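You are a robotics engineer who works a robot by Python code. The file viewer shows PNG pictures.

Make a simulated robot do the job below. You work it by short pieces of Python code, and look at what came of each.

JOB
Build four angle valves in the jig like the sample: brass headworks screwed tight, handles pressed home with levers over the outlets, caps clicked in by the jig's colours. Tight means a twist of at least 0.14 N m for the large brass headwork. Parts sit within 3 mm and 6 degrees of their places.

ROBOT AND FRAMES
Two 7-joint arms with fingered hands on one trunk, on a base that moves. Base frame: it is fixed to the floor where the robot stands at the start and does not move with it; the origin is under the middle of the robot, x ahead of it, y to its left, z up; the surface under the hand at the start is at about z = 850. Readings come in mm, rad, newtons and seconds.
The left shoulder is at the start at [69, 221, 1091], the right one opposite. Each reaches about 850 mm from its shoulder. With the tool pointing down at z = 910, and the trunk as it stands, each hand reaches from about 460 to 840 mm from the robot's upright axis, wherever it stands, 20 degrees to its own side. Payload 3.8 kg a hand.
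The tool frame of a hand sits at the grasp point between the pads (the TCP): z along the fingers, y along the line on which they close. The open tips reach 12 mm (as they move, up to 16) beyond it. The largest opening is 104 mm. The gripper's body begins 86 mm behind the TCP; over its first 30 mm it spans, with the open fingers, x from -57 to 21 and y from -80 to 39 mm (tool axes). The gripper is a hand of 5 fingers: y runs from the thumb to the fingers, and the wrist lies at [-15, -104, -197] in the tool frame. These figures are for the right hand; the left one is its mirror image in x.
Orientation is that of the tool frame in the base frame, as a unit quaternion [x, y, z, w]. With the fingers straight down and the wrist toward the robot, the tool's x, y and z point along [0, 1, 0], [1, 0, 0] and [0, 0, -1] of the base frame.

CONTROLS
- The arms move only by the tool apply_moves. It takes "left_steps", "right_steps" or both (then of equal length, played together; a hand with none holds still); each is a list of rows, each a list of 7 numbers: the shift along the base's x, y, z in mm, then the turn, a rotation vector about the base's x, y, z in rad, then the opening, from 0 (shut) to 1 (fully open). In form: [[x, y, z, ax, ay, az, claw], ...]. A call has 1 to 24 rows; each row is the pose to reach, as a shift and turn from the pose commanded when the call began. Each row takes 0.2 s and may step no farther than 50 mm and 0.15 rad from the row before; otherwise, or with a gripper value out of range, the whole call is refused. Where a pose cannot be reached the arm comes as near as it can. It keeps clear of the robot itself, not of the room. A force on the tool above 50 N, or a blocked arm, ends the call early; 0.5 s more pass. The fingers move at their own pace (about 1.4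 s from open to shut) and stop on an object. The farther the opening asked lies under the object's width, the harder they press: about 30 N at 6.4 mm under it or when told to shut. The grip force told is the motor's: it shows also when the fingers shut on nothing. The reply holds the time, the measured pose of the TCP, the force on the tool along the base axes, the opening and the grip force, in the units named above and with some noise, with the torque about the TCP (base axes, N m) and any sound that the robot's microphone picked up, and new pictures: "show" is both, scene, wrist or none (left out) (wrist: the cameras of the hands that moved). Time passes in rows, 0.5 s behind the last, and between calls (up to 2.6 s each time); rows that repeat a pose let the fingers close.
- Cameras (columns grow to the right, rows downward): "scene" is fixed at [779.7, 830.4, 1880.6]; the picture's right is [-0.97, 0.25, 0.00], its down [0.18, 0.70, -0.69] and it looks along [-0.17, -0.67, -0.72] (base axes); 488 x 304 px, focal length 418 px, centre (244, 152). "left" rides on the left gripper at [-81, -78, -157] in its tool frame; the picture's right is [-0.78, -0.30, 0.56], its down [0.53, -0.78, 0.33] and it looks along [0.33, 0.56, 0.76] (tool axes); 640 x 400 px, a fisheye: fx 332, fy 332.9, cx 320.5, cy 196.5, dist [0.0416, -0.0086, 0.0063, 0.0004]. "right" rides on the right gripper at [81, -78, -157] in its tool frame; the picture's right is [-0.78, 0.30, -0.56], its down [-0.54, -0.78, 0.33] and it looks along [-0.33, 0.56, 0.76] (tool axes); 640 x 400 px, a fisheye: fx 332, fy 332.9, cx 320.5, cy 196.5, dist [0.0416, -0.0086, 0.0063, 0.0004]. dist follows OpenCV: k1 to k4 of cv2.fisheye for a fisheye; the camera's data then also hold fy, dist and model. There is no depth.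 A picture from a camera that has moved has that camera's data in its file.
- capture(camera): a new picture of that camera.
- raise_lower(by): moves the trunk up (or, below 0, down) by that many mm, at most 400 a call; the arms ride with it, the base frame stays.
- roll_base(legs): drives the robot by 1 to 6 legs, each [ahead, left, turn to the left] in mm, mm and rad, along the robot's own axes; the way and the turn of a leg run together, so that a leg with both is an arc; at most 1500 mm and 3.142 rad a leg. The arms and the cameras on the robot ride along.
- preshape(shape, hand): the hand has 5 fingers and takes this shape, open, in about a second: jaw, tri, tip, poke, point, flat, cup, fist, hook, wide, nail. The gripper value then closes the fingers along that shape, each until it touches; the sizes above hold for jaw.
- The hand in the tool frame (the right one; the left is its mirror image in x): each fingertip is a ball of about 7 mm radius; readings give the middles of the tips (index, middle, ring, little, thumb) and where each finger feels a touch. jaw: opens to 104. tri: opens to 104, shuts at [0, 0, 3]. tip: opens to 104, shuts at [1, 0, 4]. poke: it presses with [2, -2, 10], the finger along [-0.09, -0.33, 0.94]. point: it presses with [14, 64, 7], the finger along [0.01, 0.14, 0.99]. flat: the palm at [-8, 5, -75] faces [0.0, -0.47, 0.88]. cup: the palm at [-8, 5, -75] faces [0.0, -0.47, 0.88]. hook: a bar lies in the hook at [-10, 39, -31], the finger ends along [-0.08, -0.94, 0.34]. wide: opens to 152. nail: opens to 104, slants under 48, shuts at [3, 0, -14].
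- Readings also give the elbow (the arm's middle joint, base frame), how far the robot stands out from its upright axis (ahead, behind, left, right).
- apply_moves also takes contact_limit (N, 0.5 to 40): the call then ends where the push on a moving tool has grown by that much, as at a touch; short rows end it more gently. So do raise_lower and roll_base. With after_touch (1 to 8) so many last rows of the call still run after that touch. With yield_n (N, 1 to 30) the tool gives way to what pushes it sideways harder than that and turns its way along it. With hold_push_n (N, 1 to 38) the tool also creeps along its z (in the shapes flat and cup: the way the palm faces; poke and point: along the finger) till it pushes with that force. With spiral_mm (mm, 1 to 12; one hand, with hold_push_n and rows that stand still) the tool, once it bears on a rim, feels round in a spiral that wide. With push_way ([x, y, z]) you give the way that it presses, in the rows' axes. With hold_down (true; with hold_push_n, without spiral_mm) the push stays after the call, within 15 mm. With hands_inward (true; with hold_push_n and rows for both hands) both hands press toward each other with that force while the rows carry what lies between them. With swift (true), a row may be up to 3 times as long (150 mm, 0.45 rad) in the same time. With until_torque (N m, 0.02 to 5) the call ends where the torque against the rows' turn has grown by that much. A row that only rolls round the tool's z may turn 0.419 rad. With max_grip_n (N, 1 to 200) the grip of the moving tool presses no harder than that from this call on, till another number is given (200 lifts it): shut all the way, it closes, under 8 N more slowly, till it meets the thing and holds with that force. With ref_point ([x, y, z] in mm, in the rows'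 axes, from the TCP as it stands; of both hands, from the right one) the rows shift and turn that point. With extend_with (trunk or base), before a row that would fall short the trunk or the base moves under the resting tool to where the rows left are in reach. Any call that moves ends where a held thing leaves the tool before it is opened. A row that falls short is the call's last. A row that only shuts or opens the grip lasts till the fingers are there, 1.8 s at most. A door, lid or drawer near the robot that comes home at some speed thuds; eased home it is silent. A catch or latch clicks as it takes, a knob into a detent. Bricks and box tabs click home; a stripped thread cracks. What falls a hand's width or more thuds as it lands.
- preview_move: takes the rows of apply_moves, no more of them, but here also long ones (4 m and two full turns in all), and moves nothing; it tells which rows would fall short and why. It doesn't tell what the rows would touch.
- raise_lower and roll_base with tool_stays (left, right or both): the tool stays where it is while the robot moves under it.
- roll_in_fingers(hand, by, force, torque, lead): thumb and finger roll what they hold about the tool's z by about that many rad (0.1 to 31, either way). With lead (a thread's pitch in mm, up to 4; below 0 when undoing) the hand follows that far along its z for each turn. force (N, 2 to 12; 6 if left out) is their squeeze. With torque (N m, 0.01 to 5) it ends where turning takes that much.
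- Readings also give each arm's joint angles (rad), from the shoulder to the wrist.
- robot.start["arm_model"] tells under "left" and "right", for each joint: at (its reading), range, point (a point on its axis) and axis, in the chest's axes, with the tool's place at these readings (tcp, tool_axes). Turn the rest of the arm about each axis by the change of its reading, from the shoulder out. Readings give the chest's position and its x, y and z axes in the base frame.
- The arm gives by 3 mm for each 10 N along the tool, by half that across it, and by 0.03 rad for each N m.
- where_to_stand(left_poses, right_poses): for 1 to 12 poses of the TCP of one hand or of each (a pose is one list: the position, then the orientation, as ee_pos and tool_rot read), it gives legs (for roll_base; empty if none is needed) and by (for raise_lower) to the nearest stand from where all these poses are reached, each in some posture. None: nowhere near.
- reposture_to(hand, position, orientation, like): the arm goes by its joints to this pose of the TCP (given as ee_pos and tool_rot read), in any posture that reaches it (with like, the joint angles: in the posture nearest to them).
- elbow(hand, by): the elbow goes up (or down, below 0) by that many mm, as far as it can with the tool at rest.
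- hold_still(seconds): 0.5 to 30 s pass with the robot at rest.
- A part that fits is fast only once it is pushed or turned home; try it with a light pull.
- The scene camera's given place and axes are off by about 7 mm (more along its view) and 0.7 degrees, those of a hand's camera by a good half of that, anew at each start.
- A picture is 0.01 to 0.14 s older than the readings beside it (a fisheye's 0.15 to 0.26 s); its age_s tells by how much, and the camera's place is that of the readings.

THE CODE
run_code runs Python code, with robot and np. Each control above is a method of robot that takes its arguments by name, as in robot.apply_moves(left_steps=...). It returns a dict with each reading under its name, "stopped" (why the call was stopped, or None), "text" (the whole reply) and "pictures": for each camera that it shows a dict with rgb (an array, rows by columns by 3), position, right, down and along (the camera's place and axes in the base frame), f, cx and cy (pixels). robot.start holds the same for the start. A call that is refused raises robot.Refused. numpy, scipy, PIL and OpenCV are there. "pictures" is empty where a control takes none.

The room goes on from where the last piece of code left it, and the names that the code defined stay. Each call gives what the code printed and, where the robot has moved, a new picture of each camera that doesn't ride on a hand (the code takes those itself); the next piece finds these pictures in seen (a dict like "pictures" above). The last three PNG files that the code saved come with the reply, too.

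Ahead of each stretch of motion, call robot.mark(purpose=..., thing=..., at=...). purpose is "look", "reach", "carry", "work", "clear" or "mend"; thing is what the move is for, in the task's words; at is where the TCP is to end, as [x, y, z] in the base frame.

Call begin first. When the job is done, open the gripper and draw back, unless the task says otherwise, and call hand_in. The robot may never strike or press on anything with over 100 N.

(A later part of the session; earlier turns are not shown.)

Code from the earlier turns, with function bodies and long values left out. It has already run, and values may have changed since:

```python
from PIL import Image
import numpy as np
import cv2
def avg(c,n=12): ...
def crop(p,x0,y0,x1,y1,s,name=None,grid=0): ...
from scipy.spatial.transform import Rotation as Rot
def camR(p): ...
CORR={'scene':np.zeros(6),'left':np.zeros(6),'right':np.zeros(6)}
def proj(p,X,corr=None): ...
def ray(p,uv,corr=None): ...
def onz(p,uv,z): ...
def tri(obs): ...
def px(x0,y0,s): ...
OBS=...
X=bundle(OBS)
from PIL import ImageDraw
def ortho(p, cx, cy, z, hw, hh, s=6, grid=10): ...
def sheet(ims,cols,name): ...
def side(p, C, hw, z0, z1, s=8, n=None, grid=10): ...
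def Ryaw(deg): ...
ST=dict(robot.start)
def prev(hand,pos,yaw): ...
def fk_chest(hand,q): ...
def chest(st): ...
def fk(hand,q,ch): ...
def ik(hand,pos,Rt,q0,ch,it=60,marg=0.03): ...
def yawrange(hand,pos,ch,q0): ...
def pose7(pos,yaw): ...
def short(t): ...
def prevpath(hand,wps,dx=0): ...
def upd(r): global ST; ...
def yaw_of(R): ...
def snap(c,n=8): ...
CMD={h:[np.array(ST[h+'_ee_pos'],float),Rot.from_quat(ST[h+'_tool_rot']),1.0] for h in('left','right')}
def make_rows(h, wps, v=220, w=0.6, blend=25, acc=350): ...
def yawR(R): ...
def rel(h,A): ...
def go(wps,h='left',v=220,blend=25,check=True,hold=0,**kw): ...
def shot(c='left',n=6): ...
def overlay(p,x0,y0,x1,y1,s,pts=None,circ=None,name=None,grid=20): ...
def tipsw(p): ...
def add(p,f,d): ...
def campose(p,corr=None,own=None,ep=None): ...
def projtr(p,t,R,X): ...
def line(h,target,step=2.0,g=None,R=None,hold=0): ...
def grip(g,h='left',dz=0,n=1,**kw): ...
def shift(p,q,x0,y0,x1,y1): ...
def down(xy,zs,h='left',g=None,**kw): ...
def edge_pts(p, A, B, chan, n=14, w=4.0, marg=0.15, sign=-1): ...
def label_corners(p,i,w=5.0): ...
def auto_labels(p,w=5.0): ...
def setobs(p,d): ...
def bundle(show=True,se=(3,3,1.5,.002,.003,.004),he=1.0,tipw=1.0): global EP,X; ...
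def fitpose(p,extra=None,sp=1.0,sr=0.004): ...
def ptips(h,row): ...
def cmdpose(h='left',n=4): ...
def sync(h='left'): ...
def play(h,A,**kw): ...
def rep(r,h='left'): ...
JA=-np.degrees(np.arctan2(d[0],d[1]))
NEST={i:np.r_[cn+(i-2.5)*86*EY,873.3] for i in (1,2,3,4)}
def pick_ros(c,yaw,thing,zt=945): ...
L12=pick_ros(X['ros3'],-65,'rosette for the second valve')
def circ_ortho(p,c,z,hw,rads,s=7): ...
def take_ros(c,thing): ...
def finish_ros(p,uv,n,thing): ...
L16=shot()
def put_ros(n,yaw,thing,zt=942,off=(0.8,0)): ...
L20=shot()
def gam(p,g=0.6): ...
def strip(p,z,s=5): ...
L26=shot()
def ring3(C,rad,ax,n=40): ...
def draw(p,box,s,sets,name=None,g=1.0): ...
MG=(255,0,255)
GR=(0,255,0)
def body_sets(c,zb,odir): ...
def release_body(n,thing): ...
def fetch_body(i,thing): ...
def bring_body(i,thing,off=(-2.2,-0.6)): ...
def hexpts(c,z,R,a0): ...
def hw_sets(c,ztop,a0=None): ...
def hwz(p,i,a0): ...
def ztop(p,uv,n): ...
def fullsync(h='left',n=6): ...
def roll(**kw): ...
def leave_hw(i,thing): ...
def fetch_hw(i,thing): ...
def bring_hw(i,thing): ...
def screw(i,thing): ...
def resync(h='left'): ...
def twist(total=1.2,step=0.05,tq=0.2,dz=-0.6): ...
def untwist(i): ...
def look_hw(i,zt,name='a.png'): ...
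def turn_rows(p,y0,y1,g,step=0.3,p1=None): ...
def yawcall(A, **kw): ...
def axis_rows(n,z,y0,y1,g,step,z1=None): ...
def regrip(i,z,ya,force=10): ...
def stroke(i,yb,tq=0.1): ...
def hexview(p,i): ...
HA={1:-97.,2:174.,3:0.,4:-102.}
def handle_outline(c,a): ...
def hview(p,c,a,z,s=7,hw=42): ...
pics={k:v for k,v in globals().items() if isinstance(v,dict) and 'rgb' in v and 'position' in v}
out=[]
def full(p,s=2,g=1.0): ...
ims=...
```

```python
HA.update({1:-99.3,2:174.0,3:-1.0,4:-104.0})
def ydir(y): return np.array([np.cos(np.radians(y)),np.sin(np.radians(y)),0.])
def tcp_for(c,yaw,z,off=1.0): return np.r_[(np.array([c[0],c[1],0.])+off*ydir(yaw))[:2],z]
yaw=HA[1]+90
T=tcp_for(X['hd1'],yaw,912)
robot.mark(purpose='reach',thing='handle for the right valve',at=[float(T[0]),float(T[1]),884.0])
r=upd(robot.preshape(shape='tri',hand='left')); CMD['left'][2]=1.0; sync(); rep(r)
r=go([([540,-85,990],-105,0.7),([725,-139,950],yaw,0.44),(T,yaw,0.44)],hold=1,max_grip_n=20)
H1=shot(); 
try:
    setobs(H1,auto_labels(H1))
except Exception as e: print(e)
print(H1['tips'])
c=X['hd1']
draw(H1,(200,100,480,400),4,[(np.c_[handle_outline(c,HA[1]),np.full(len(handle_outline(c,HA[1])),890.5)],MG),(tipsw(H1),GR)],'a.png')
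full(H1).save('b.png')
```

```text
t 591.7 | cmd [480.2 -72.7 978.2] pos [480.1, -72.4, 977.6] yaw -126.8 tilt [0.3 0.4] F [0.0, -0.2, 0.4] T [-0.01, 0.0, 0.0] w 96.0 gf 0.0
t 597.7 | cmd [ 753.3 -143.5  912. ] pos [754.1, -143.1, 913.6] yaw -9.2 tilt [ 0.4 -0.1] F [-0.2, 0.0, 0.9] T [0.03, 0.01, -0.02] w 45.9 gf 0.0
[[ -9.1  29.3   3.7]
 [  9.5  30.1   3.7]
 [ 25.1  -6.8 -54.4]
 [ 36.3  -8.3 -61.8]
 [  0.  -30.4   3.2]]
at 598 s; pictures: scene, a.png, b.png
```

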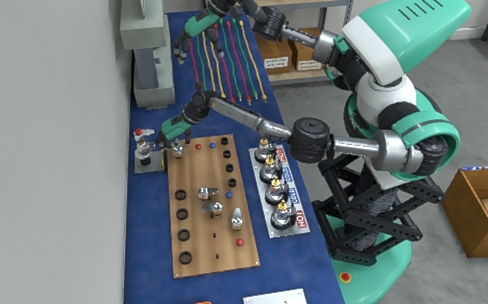

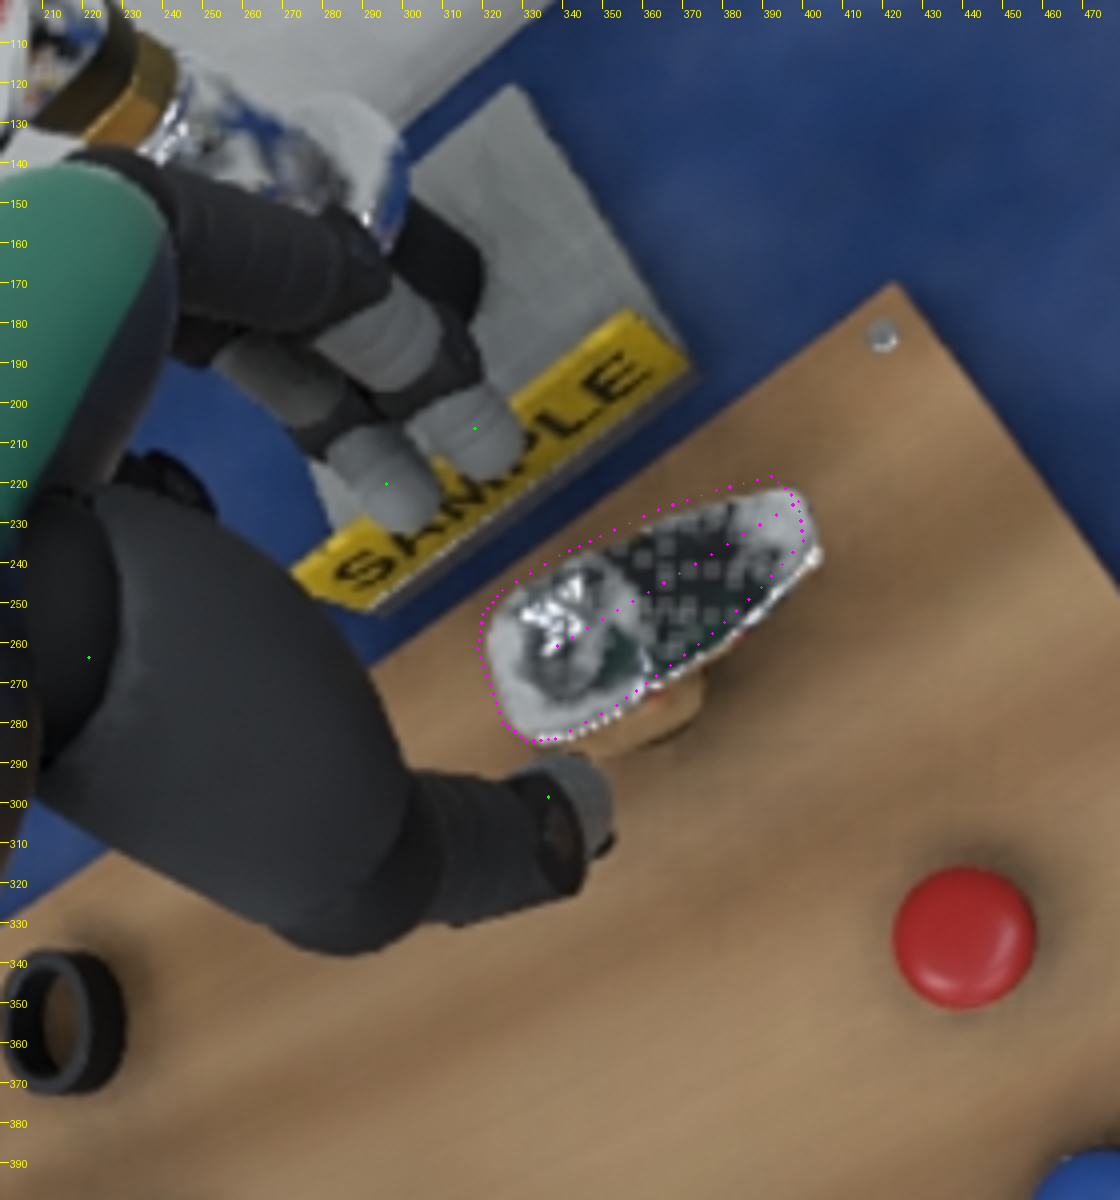

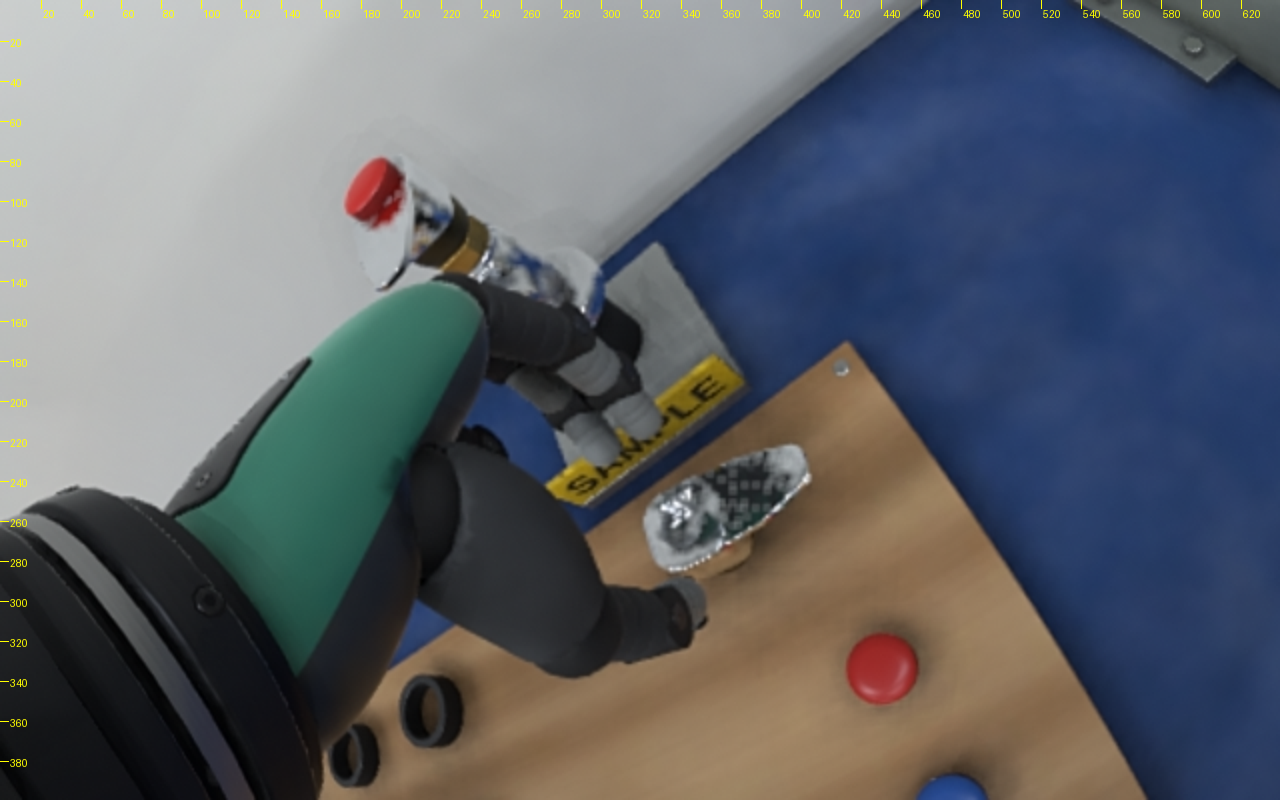

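```python
for n in OBS: OBS[n]=[(q,uv) for q,uv in OBS[n] if q is not H1]
H1b=shot(n=8)
print(H1b['position'],H1['position'])
sheet([hview(H1,c,HA[1],890.5,s=10),hview(H1b,c,-101.5,890.5,s=10),circ_ortho(H1b,X['capR1'],11,865.7) if 0 else ortho(H1b,681.9,-166.9,865.7,20,20,10)],3,'a.png')
```

```text
[ 662.  -211.1 1068.8] [ 662.  -211.1 1068.8]
at 598 s; pictures: none, as the robot has not moved
```

View /workdir/runs/start0/a.png

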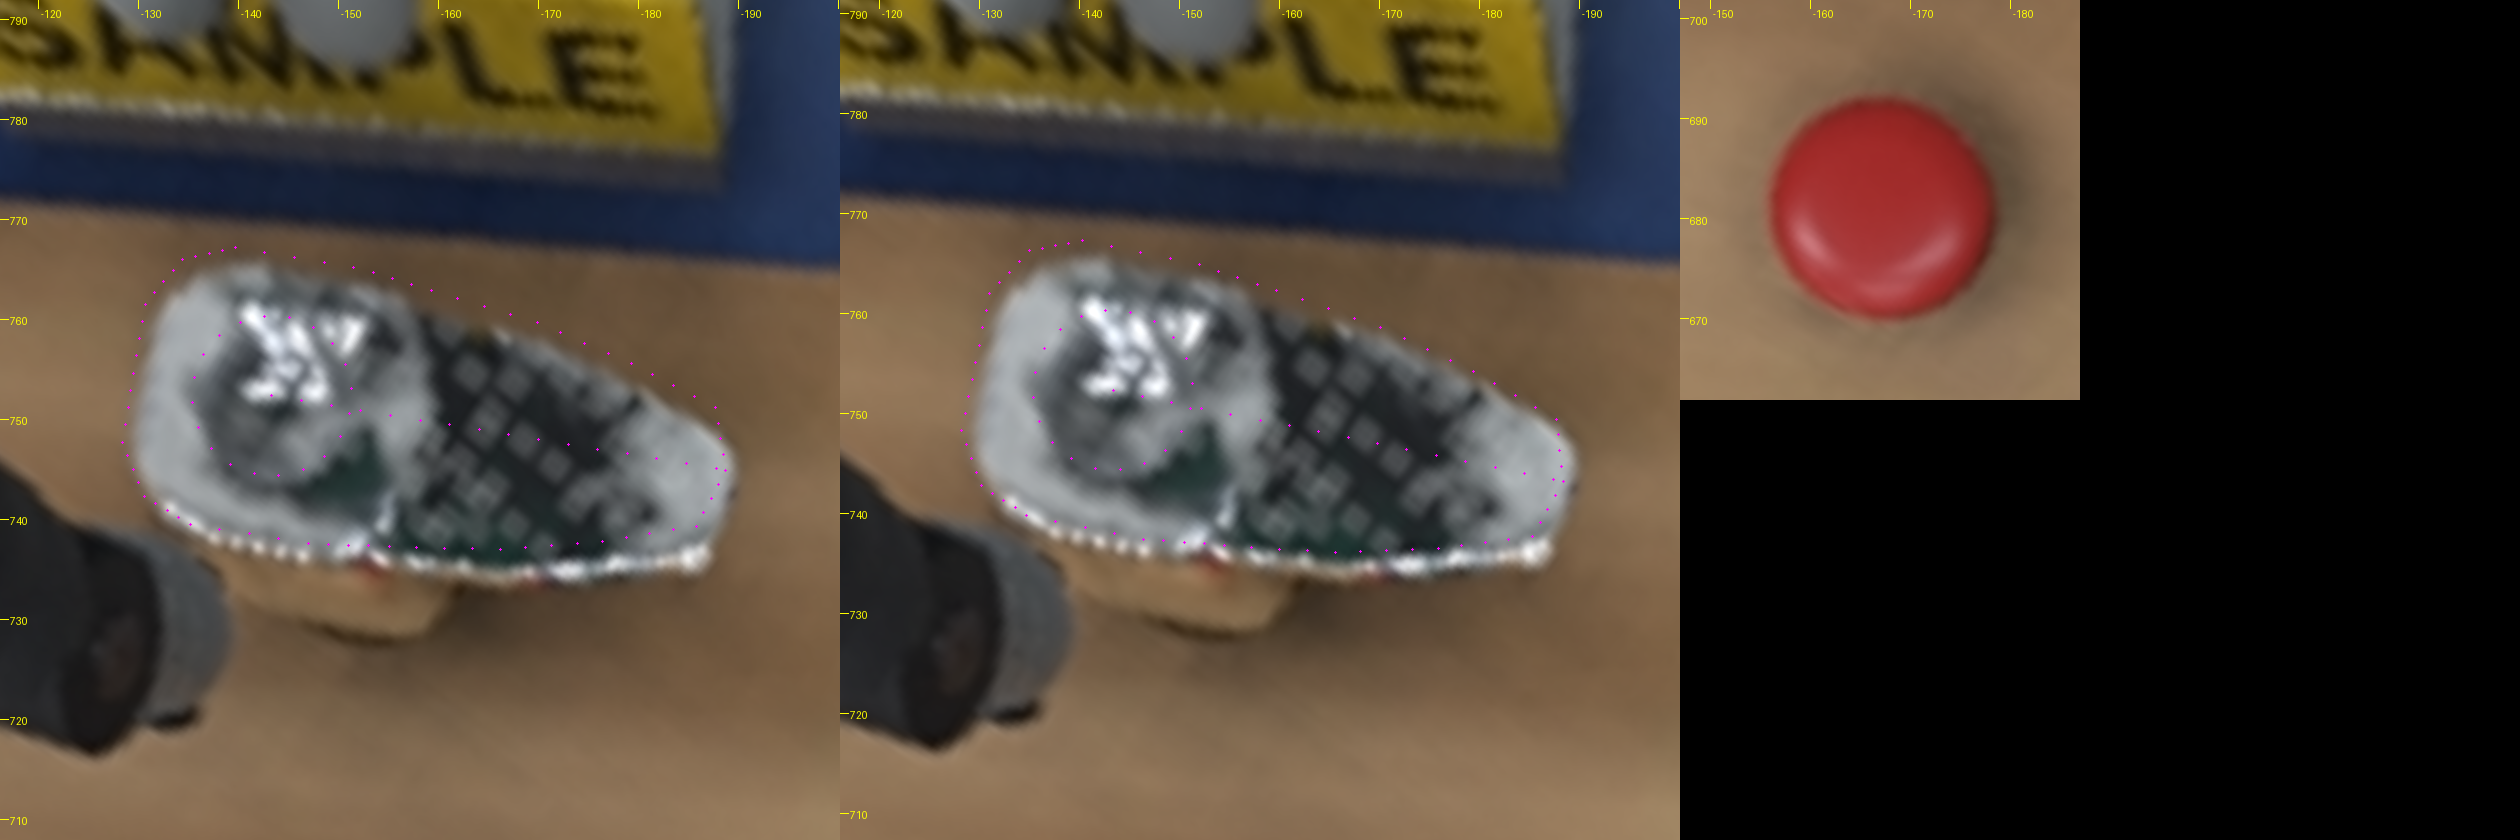

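```python
HA[1]=-101.5; c1=np.array([752.0,-143.4,890.5]); yaw=HA[1]+90
T=tcp_for(c1,yaw,883.5,0.6)
r=go([(np.r_[T[:2],900],yaw,0.42),(T,yaw,0.40)],v=60,blend=5)
r=grip(0.0,n=1,max_grip_n=20)
r=grip(0.0,n=1)
H2=shot(); print(H2['tips'], ST['left_finger_touch'] if 'left_finger_touch' in ST else [k for k in ST if 'left' in k])
ol=lambda c,a,z=890.5: np.c_[handle_outline(c,a),np.full(len(handle_outline(c,a)),z)]
draw(H2,(240,160,440,340),5,[(ol(c1,HA[1]),MG),(tipsw(H2),GR)],'a.png')
```

```text
t 598.9 | cmd [ 752.6 -143.5  883.5] pos [751.8, -143.4, 882.7] yaw -11.0 tilt [ 0.2 -0.1] F [0.3, -0.2, -1.0] T [0.01, 0.0, -0.03] w 41.5 gf 0.1
t 600.3 | cmd [ 752.6 -143.5  883.5] pos [751.9, -143.3, 883.0] yaw -11.0 tilt [ 0.2 -0.1] F [0.33, 0.12, 0.34] T [-0.03, -0.01, 0.01] w 21.4 gf 14.6
   > left_touch: [[-6.7, 12.6, 4.0], [7.1, 13.5, 3.3], -, -, [0.8, -13.7, 3.6]]
t 601.0 | cmd [ 752.6 -143.5  883.5] pos [751.9, -143.5, 883.0] yaw -11.1 tilt [ 0.3 -0.2] F [-0.12, -0.29, -0.1] T [0.0, 0.01, -0.02] w 19.8 gf 15.6
   > left_touch: [[-7.1, 12.3, 4.1], [7.8, 13.2, 2.8], -, -, [2.5, -14.8, 3.3]]
[[ -9.3  15.5   3.7]
 [  8.5  17.6   3.3]
 [ 24.6  -6.6 -62.7]
 [ 36.   -7.5 -68.1]
 [  0.7 -18.4   3.4]] ['left_ee_pos', 'left_tool_rot', 'left_ft_force', 'left_wrist_torque', 'left_grip_width', 'left_grasp_force', 'left_shape', 'left_fingertips', 'left_joint angles', 'left_elbow', 'trunk travel left (down, up)', "left joints allow a turn about the tool's z of", 'left_touch', 'stopped in row 3 (left hand)', 'stopped in row 9 (left hand)', 'left_mean force', 'stopped in row 7 (left hand)', 'stopped in row 6 (left hand)', 'stopped in row 14 (left hand)', 'stopped in row 11 (left hand)', 'stopped in row 23 (left hand)', 'stopped in row 4 (left hand)', 'stopped in row 16 (left hand)']
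at 601 s; pictures: scene, a.png
```

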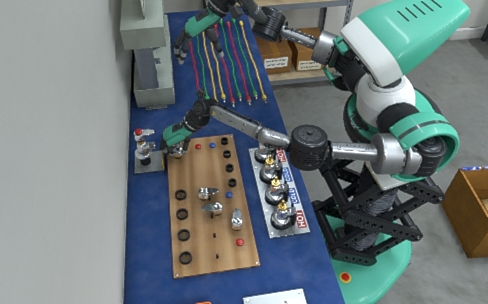

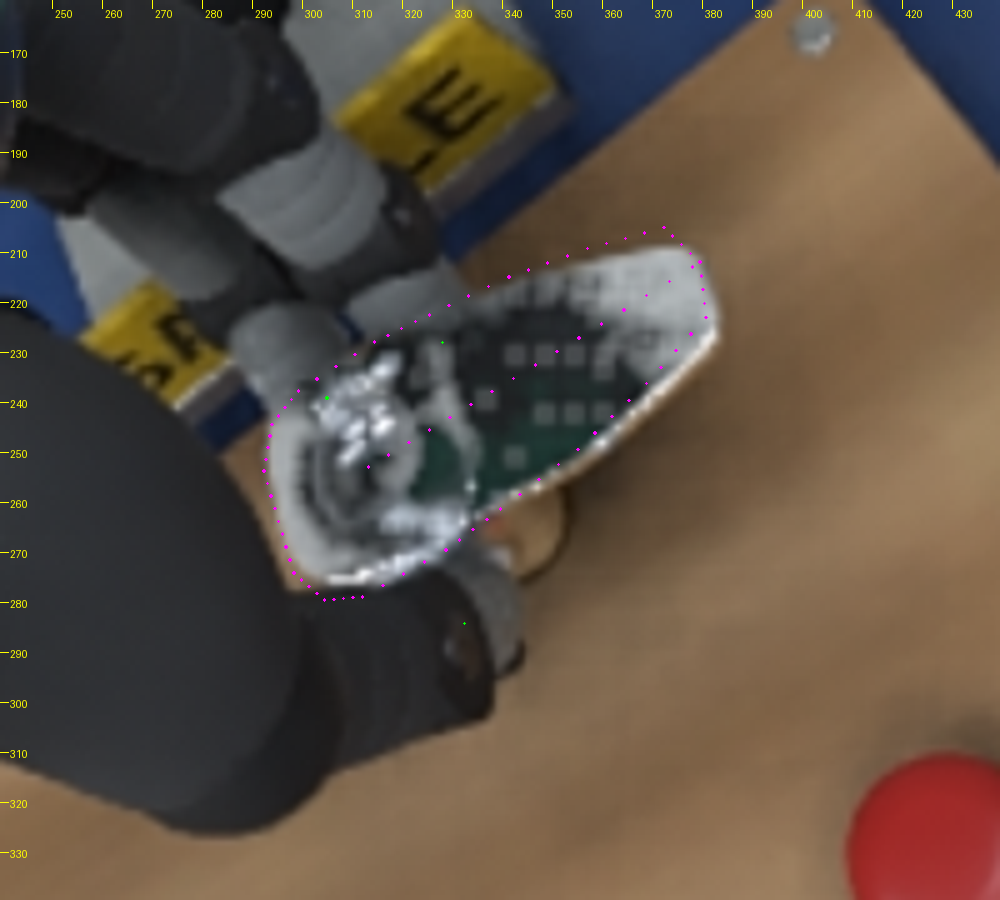

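```python
YH=JA-90
N1=NEST[1]
T=tcp_for(N1,YH,990,0.6)
robot.mark(purpose='carry',thing='handle onto the right valve',at=[float(T[0]),float(T[1]),958.0])
p0=CMD['left'][0]
r=go([(np.r_[p0[:2],905],None,None),([700,-132,960],-25,None),([540,-88,1003],-88,None),(np.r_[T[:2],1000],YH,None),(T,YH,None)],v=200,blend=15,hold=2)
H3=shot(n=8); setobs(H3,auto_labels(H3))
full(H3).save('b.png')
def inhand(p,xyz): return p['tcp']+p['Rt'].apply(np.atleast_2d(xyz))
def tool_ortho(p,zt,x0=-55,x1=25,y0=-30,y1=30,s=12):
    # picture right = tool -x ; up = tool +y
    xs=x1-(np.arange(int((x1-x0)*s))+0.5)/s; ys=y1-(np.arange(int((y1-y0)*s))+0.5)/s
    XX,YY=np.meshgrid(xs,ys); P=np.stack([XX,YY,np.full_like(XX,zt)],-1).reshape(-1,3)
    q={k:v for k,v in p.items() if k!='own'}
    uv=proj(q,inhand(p,P)).reshape(XX.shape+(2,)).astype(np.float32)
    a=cv2.remap(p['f32'].astype(np.float32),uv[...,0],uv[...,1],cv2.INTER_CUBIC).clip(0,255)
    im=Image.fromarray(a.astype(np.uint8)); d=ImageDraw.Draw(im)
    for x in range(-50,x1,10): U=(x1-x)*s; d.line([(U,0),(U,8)],fill=(255,255,0)); d.text((U+2,8),str(x),fill=(255,255,0))
    for y in range(y0+10,y1,10): V=(y1-y)*s; d.line([(0,V),(8,V)],fill=(255,255,0)); d.text((10,V-4),str(y),fill=(255,255,0))
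    return im,(lambda x,y:((x1-x)*s,(y1-y)*s))
def hand_view(p,cx=0,cy=-0.6,a=0,zt=-7.3):
    im,f=tool_ortho(p,zt); d=ImageDraw.Draw(im)
    for q in np.r_[handle_outline([cx,cy],180+a),ring3([cx,cy,0],8,[0,0,1],24)[:,:2]]:
        u,v=f(*q); d.ellipse([u-1.5,v-1.5,u+1.5,v+1.5],fill=MG)
    return im
sheet([hand_view(H2),hand_view(H3)],2,'a.png'); print(H3['tips'])
```

```text
t 605.0 | cmd [479.8 -73.7 990. ] pos [478.8, -73.5, 988.8] yaw -94.4 tilt [-0.  -0.3] F [-0.07, 0.03, -1.14] T [-0.01, 0.01, 0.01] w 18.9 gf 20.0
   > left_touch: [[-6.4, 11.8, 3.6], [7.0, 13.3, 3.3], -, -, [1.0, -14.7, 3.2]]
[[ -9.3  15.5   3.7]
 [  8.7  17.3   4.3]
 [ 26.   -4.1 -65.8]
 [ 36.5  -4.7 -70. ]
 [ -0.1 -18.    3.4]]
at 605 s; pictures: scene, b.png, a.png
```

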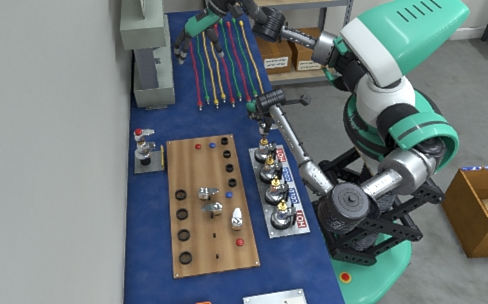

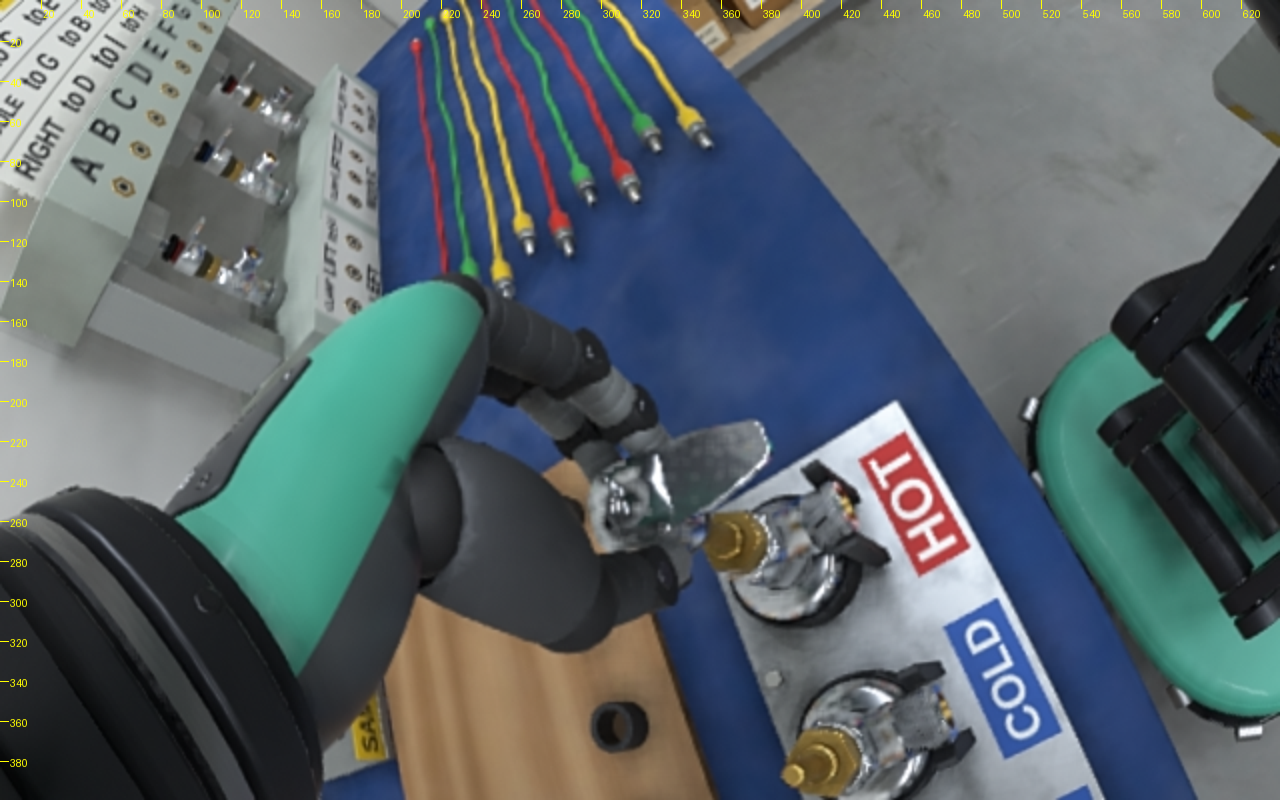

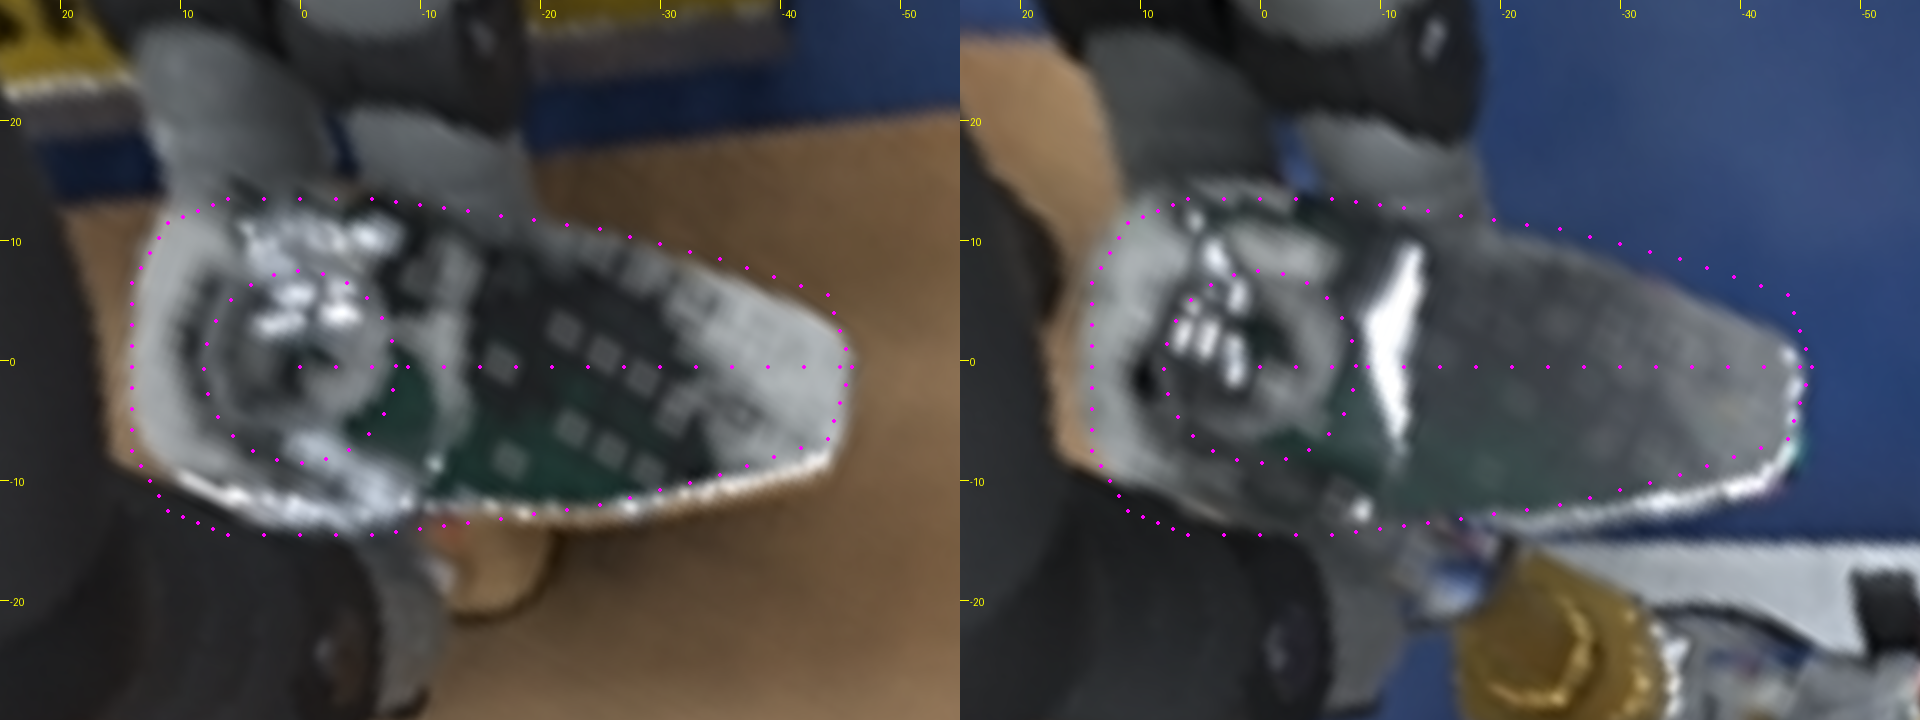

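```python
R3=snap('right',10)
fitpose(H3)
try:
    setobs(R3,auto_labels(R3)); fitpose(R3)
except Exception as e: print('err',e)
uv=proj(R3,np.array([[480,-73,975.]]))[0]; print(uv,R3['position'])
u,v=uv.round().astype(int)
a=crop(gam(R3,0.8),max(u-60,0),max(v-60,0),min(u+60,640),min(v+60,400),8,None,10)
b=crop(gam(H3,0.8),280,195,400,315,8,None,10)
sheet([a,b],2,'a.png'); full(R3).save('b.png')
```

```text
fitpose n 8 [0.16 0.04 0.36] [-0.06 -0.05  0.05] rms 0.12
err operands could not be broadcast together with shapes (0,) (3,) 
[ 52.09 375.09] [ 564.5 -109.8 1355.8]
at 605 s; pictures: a.png, b.png
```

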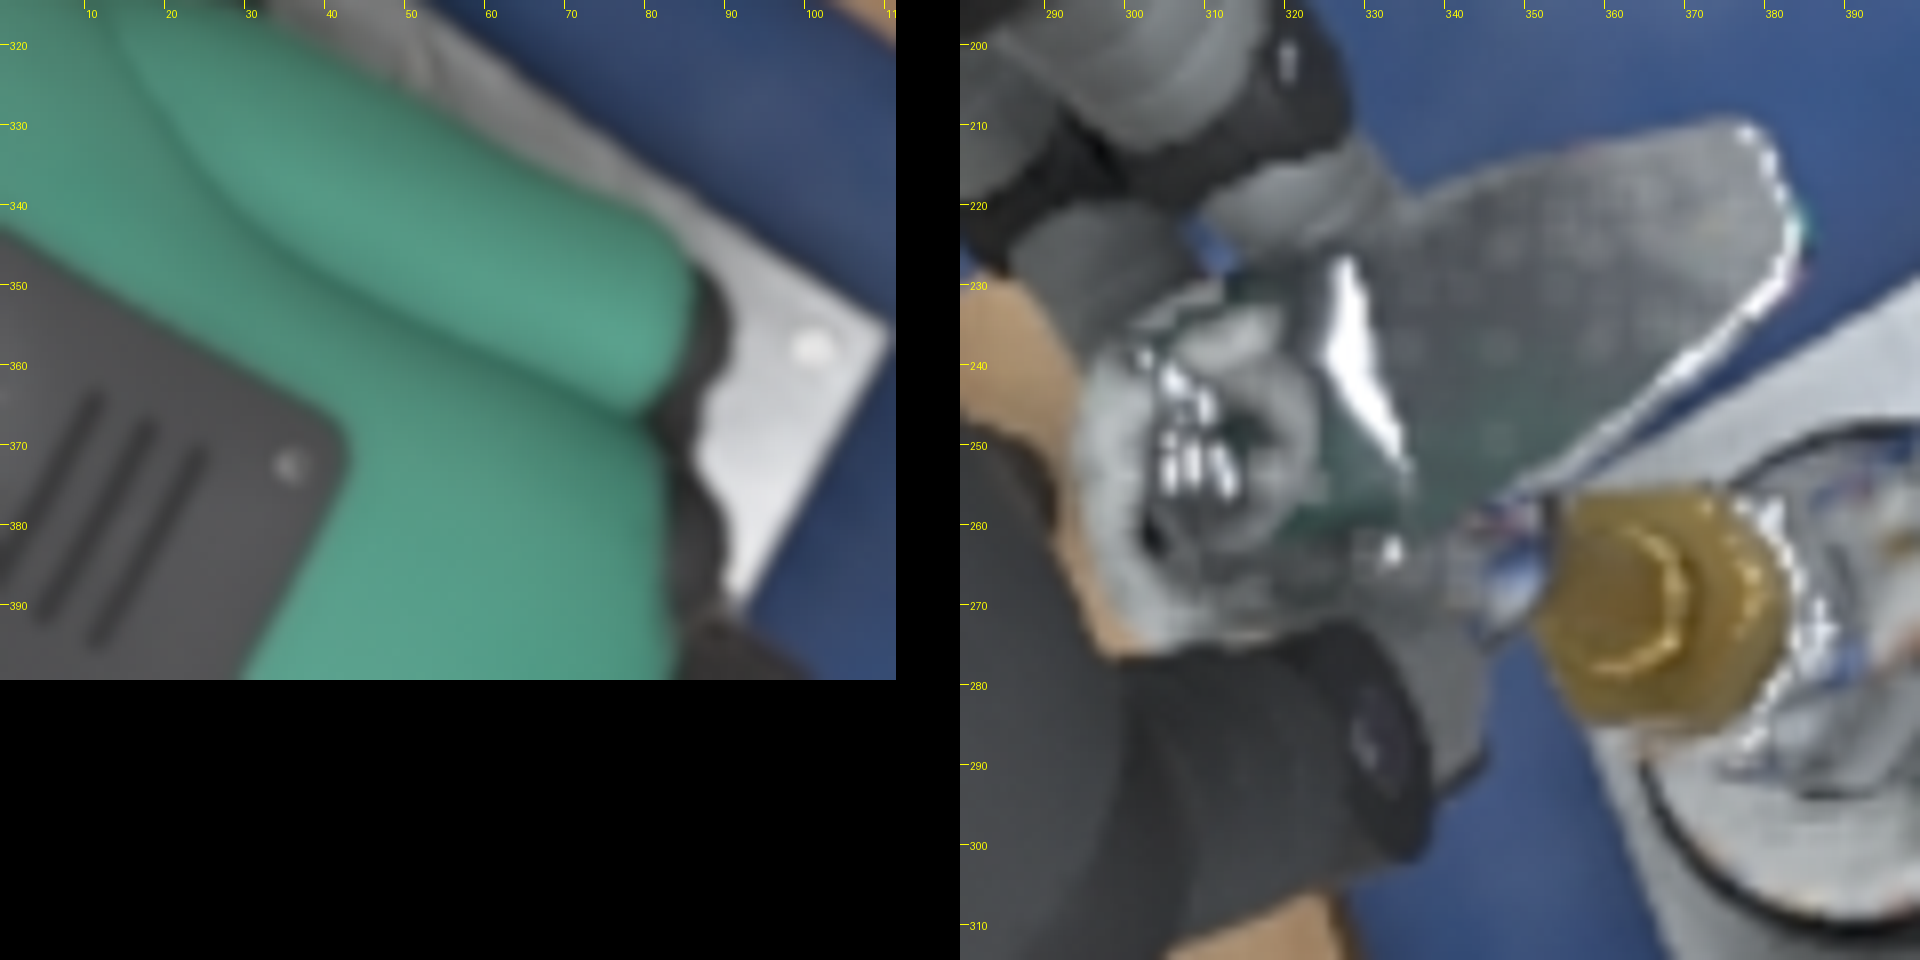

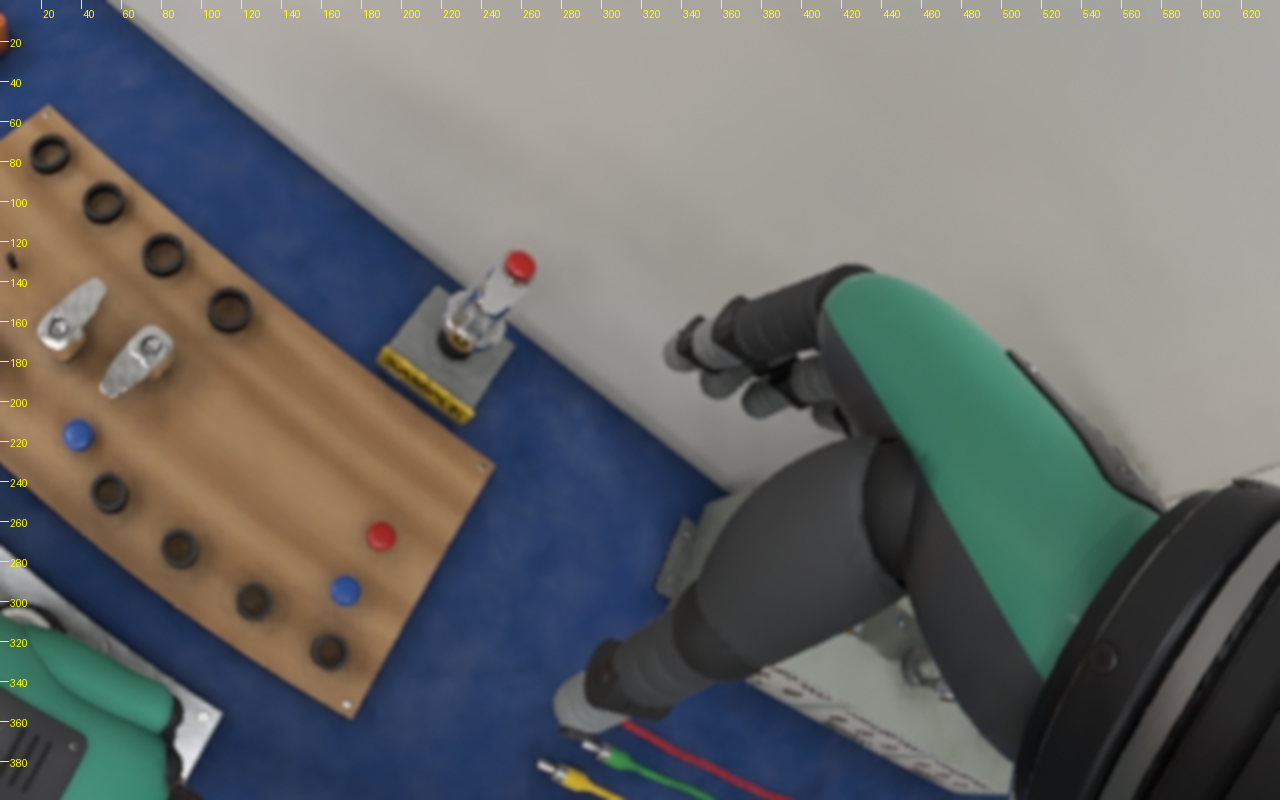

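```python
a=crop(gam(H2,0.7),280,195,400,300,9,None,10); b=crop(gam(H3,0.7),280,195,400,300,9,None,10)
sheet([a,b],2,'a.png')
im=ortho(H1b,749,-158,890.5,36,24,s=20); im.save('b.png')
```

```text
at 605 s; pictures: b.png
```

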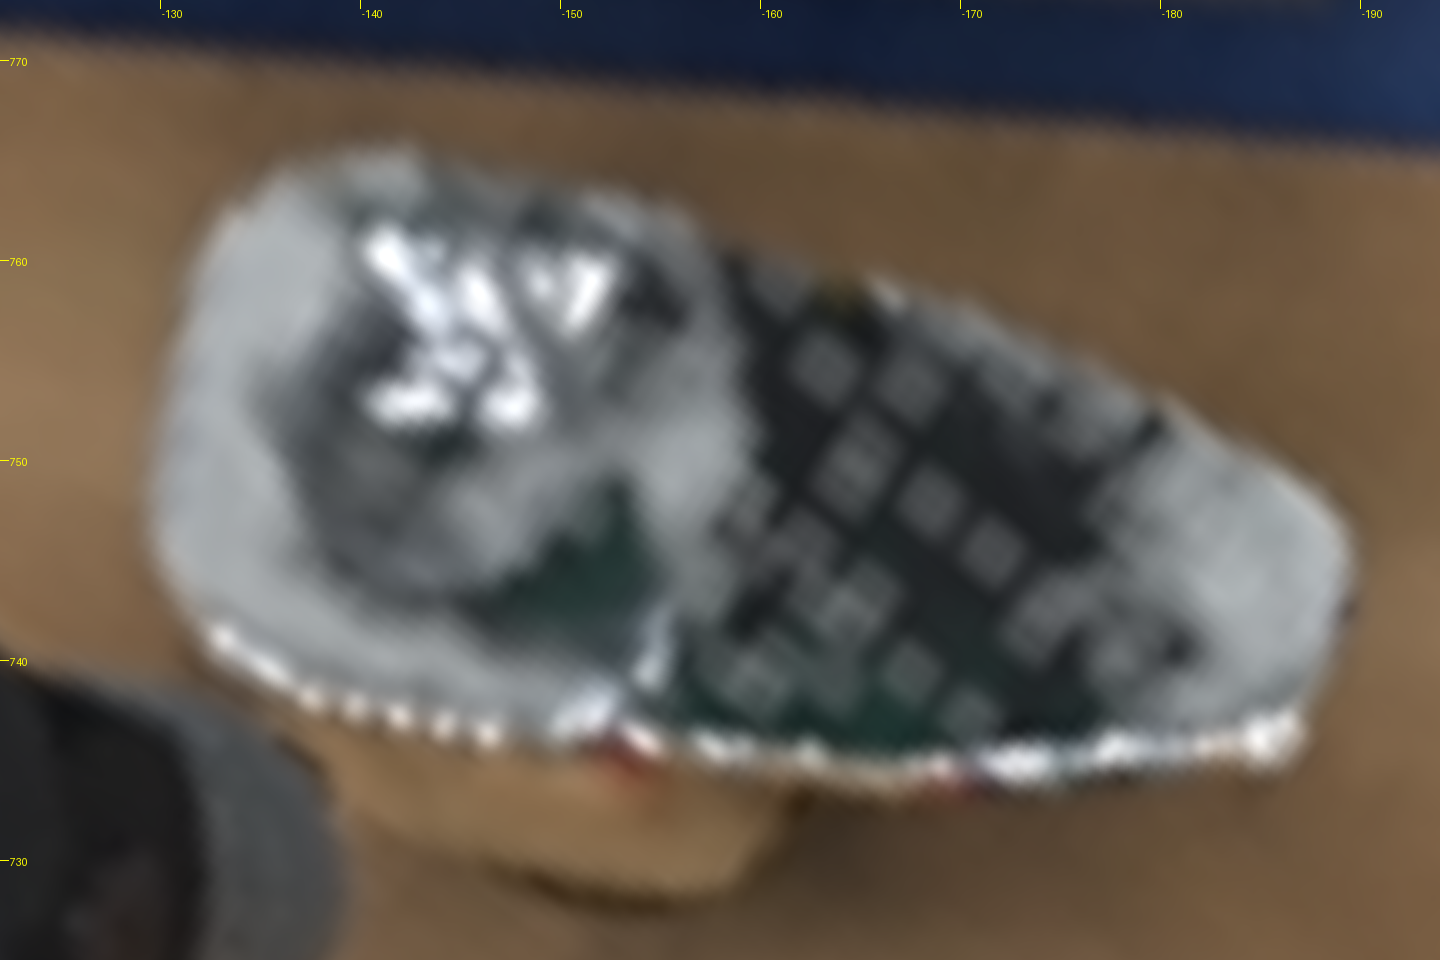

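View /workdir/runs/start0/a.png

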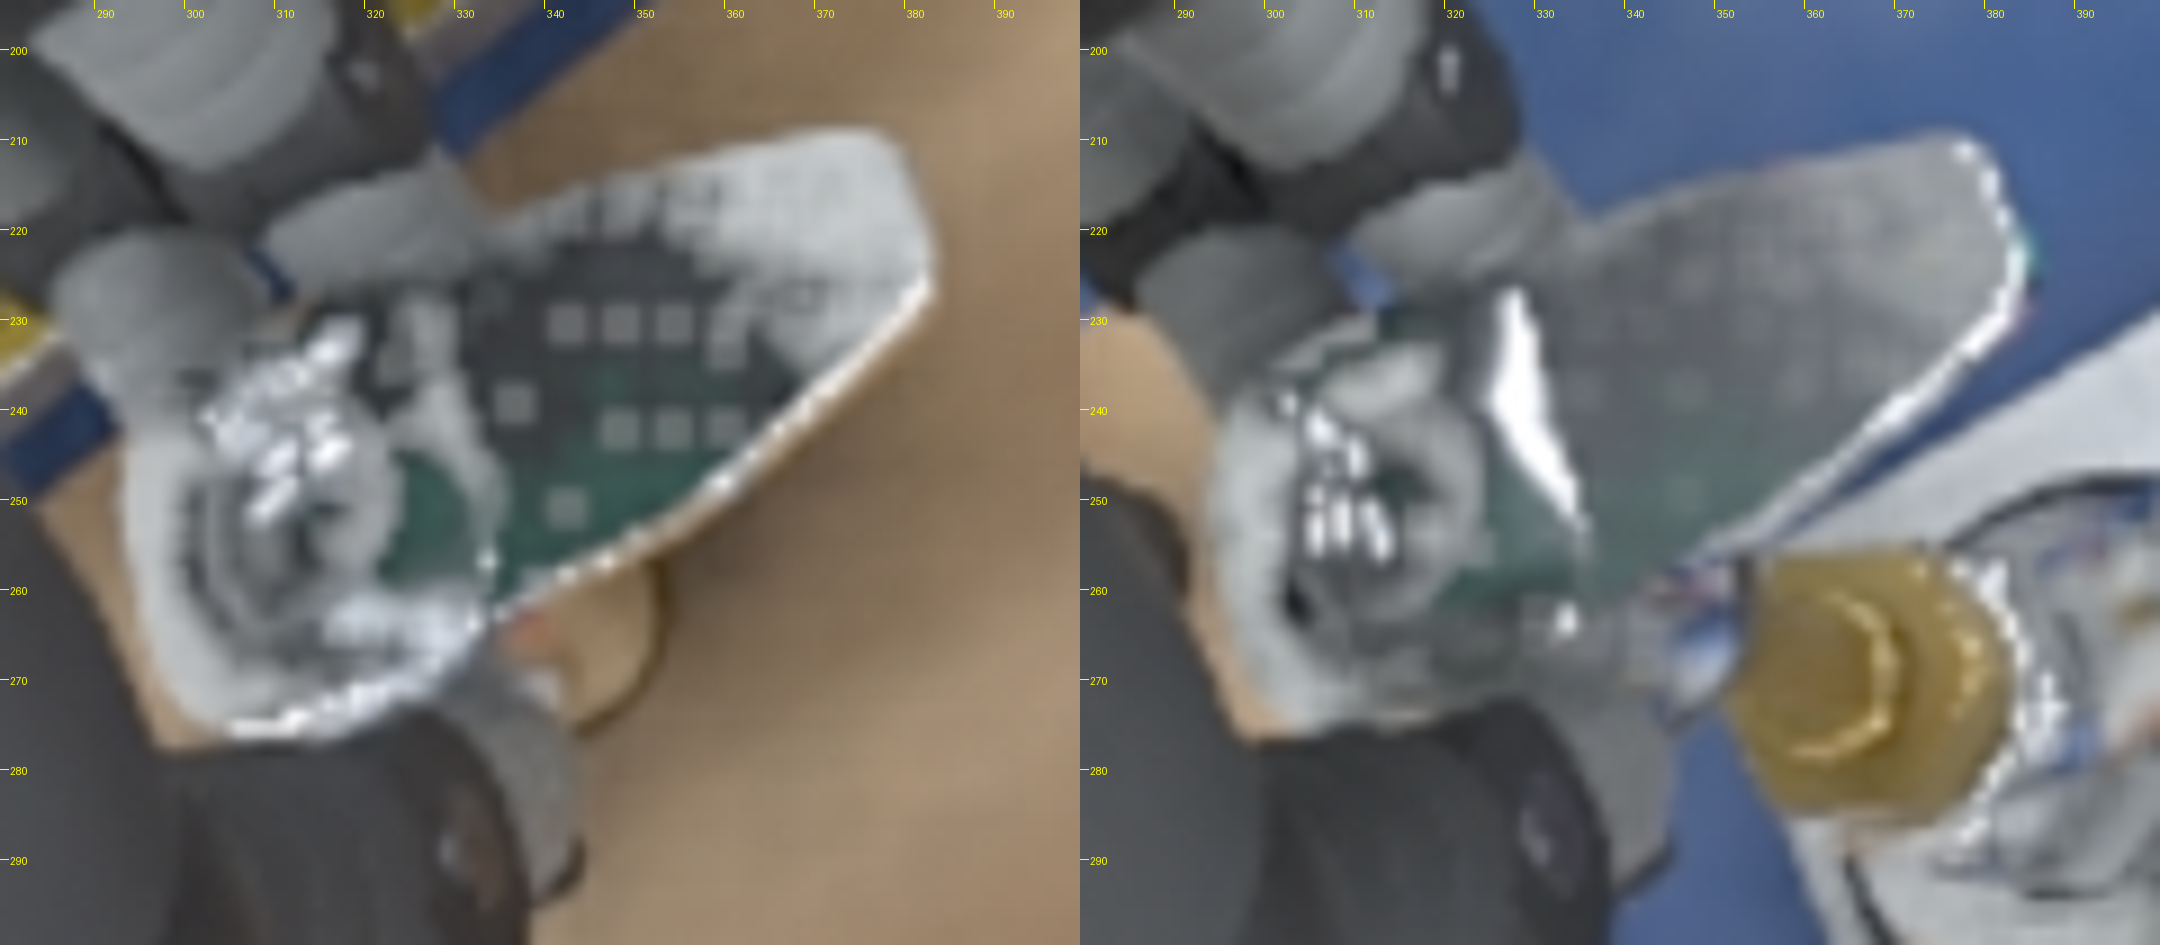

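```python
r=robot.capture(camera='left'); p=r['pictures']['left']
print([k for k in r if 'left' in k])
Rt=Rot.from_quat(r['left_tool_rot']); tp=np.array(r['left_ee_pos'])
TC={k:v for k,v in p.items() if k not in('rgb',)}
TC['position']=Rt.inv().apply(np.array(p['position'])-tp)
for k in('right','down','along'): TC[k]=Rt.inv().apply(np.array(p[k]))
TC['cam']='left'
print(TC)
for q in (H1,H2,H3):
    print(q['Rt'].inv().apply(np.array(q['position'])-q['tcp']), q['Rt'].inv().apply(np.array(q['along'])))
print(CORR['left'])
```

```text
[]
Traceback (most recent call last):
  File "code102", line 3, in <module>
    Rt=Rot.from_quat(r['left_tool_rot']); tp=np.array(r['left_ee_pos'])
                     ~^^^^^^^^^^^^^^^^^
KeyError: 'left_tool_rot'
at 605 s; pictures: none, as the robot has not moved
```

```python
r=robot.start; p=r['pictures']['left']
Rt=Rot.from_quat(r['left_tool_rot']); tp=np.array(r['left_ee_pos'])
TC={k:v for k,v in p.items() if k not in('rgb','_R','own','ep','f32')}
TC['position']=Rt.inv().apply(np.array(p['position'])-tp)
for k in('right','down','along'): TC[k]=Rt.inv().apply(np.array(p[k]))
TC['cam']='left'
print(TC)
for q in (H1,H2,H3,L16,L26,L12):
    print(q['Rt'].inv().apply(np.array(q['position'])-q['tcp']), q['Rt'].inv().apply(np.array(q['along'])).round(4), q['Rt'].inv().apply(np.array(q['right'])).round(4))
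print(CORR['left'])
```

```text
{'position': array([ -83.5,  -77. , -156.5]), 'right': array([-0.78, -0.3 ,  0.56]), 'down': array([ 0.54, -0.78,  0.33]), 'along': array([0.33, 0.56, 0.76]), 'f': 332.0, 'cx': 320.5, 'cy': 196.5, 'fy': 332.9, 'dist': array([ 0.04, -0.01,  0.01,  0.  ]), 'model': 'fisheye', 'age_s': 0.185, 'cam': 'left'}
[ -82.04  -78.87 -155.7 ] [0.34 0.55 0.76] [-0.78 -0.29  0.56]
[ -82.02  -76.98 -157.67] [0.34 0.56 0.76] [-0.78 -0.3   0.56]
[ -81.16  -77.51 -158.39] [0.34 0.56 0.76] [-0.77 -0.3   0.56]
[ -81.51  -79.29 -157.12] [0.34 0.56 0.76] [-0.78 -0.3   0.56]
[ -81.02  -78.12 -157.24] [0.33 0.56 0.76] [-0.78 -0.3   0.56]
[ -79.99  -76.53 -158.81] [0.33 0.56 0.76] [-0.78 -0.3   0.56]
[ 0.54  1.54 -6.86  0.    0.01  0.  ]
at 605 s; pictures: none, as the robot has not moved
```

```python
pics={k:v for k,v in globals().items() if isinstance(v,dict) and 'rgb' in v and v.get('cam')=='left' and 'Rt' in v and k not in('p','q')}
Ps=[];Rs=[]
for k,q in pics.items():
    Ps.append(q['Rt'].inv().apply(np.array(q['position'])-q['tcp'])); Rs.append(q['Rt'].inv().as_matrix()@np.c_[q['right'],q['down'],q['along']])
Ps=np.array(Ps); print(len(Ps),np.median(Ps,0),Ps.mean(0),Ps.std(0))
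Rm=Rot.from_matrix(np.array(Rs)).mean().as_matrix(); print(np.array2string(Rm,precision=4))
TC['position']=Ps.mean(0); TC['right'],TC['down'],TC['along']=Rm.T; TC.pop('_R',None)
def tool_ortho(p,zt,x0=-55,x1=25,y0=-30,y1=30,s=12,g=0.8):
    xs=x1-(np.arange(int((x1-x0)*s))+0.5)/s; ys=y1-(np.arange(int((y1-y0)*s))+0.5)/s
    XX,YY=np.meshgrid(xs,ys); P=np.stack([XX,YY,np.full_like(XX,zt)],-1).reshape(-1,3)
    uv=proj(TC,P).reshape(XX.shape+(2,)).astype(np.float32)
    a=cv2.remap(p['f32'].astype(np.float32),uv[...,0],uv[...,1],cv2.INTER_CUBIC).clip(0,255); a=255*(a/255)**g
    im=Image.fromarray(a.astype(np.uint8)); d=ImageDraw.Draw(im)
    for x in range(-100,100,10): U=(x1-x)*s; d.line([(U,0),(U,8)],fill=(255,255,0)); d.text((U+2,8),str(x),fill=(255,255,0))
    for y in range(-100,100,10): V=(y1-y)*s; d.line([(0,V),(8,V)],fill=(255,255,0)); d.text((10,V-4),str(y),fill=(255,255,0))
    return im,(lambda x,y:((x1-x)*s,(y1-y)*s))
def handle_outline(c,a):
    h=np.array([[-13.7,0],[-13.5,6],[-11,11],[-6,13.3],[0,13.7],[6,13.5],[14,12.8],[25,11.5],[35,9],[44,6],[45.7,4],[46,0]],float)
    P=np.concatenate([np.linspace(h[k],h[k+1],3,endpoint=False) for k in range(len(h)-1)]+[h[-1:]]); P=np.r_[P,P*[1,-1],np.c_[np.arange(0,46,3),np.zeros(16)]]
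    ca,sa=np.cos(np.radians(a)),np.sin(np.radians(a)); return np.c_[c[0]+P[:,0]*ca-P[:,1]*sa,c[1]+P[:,0]*sa+P[:,1]*ca]
sheet([hand_view(H2,0,0,3.0),hand_view(H3,0,0,3.0)],2,'b.png')
```

```text
69 [ -81.18  -77.51 -157.12] [ -81.24  -77.59 -157.12] [0.91 0.91 0.95]
[[-0.7762  0.5347  0.3339]
 [-0.296  -0.7768  0.5558]
 [ 0.5566  0.3326  0.7613]]
at 605 s; pictures: b.png
```

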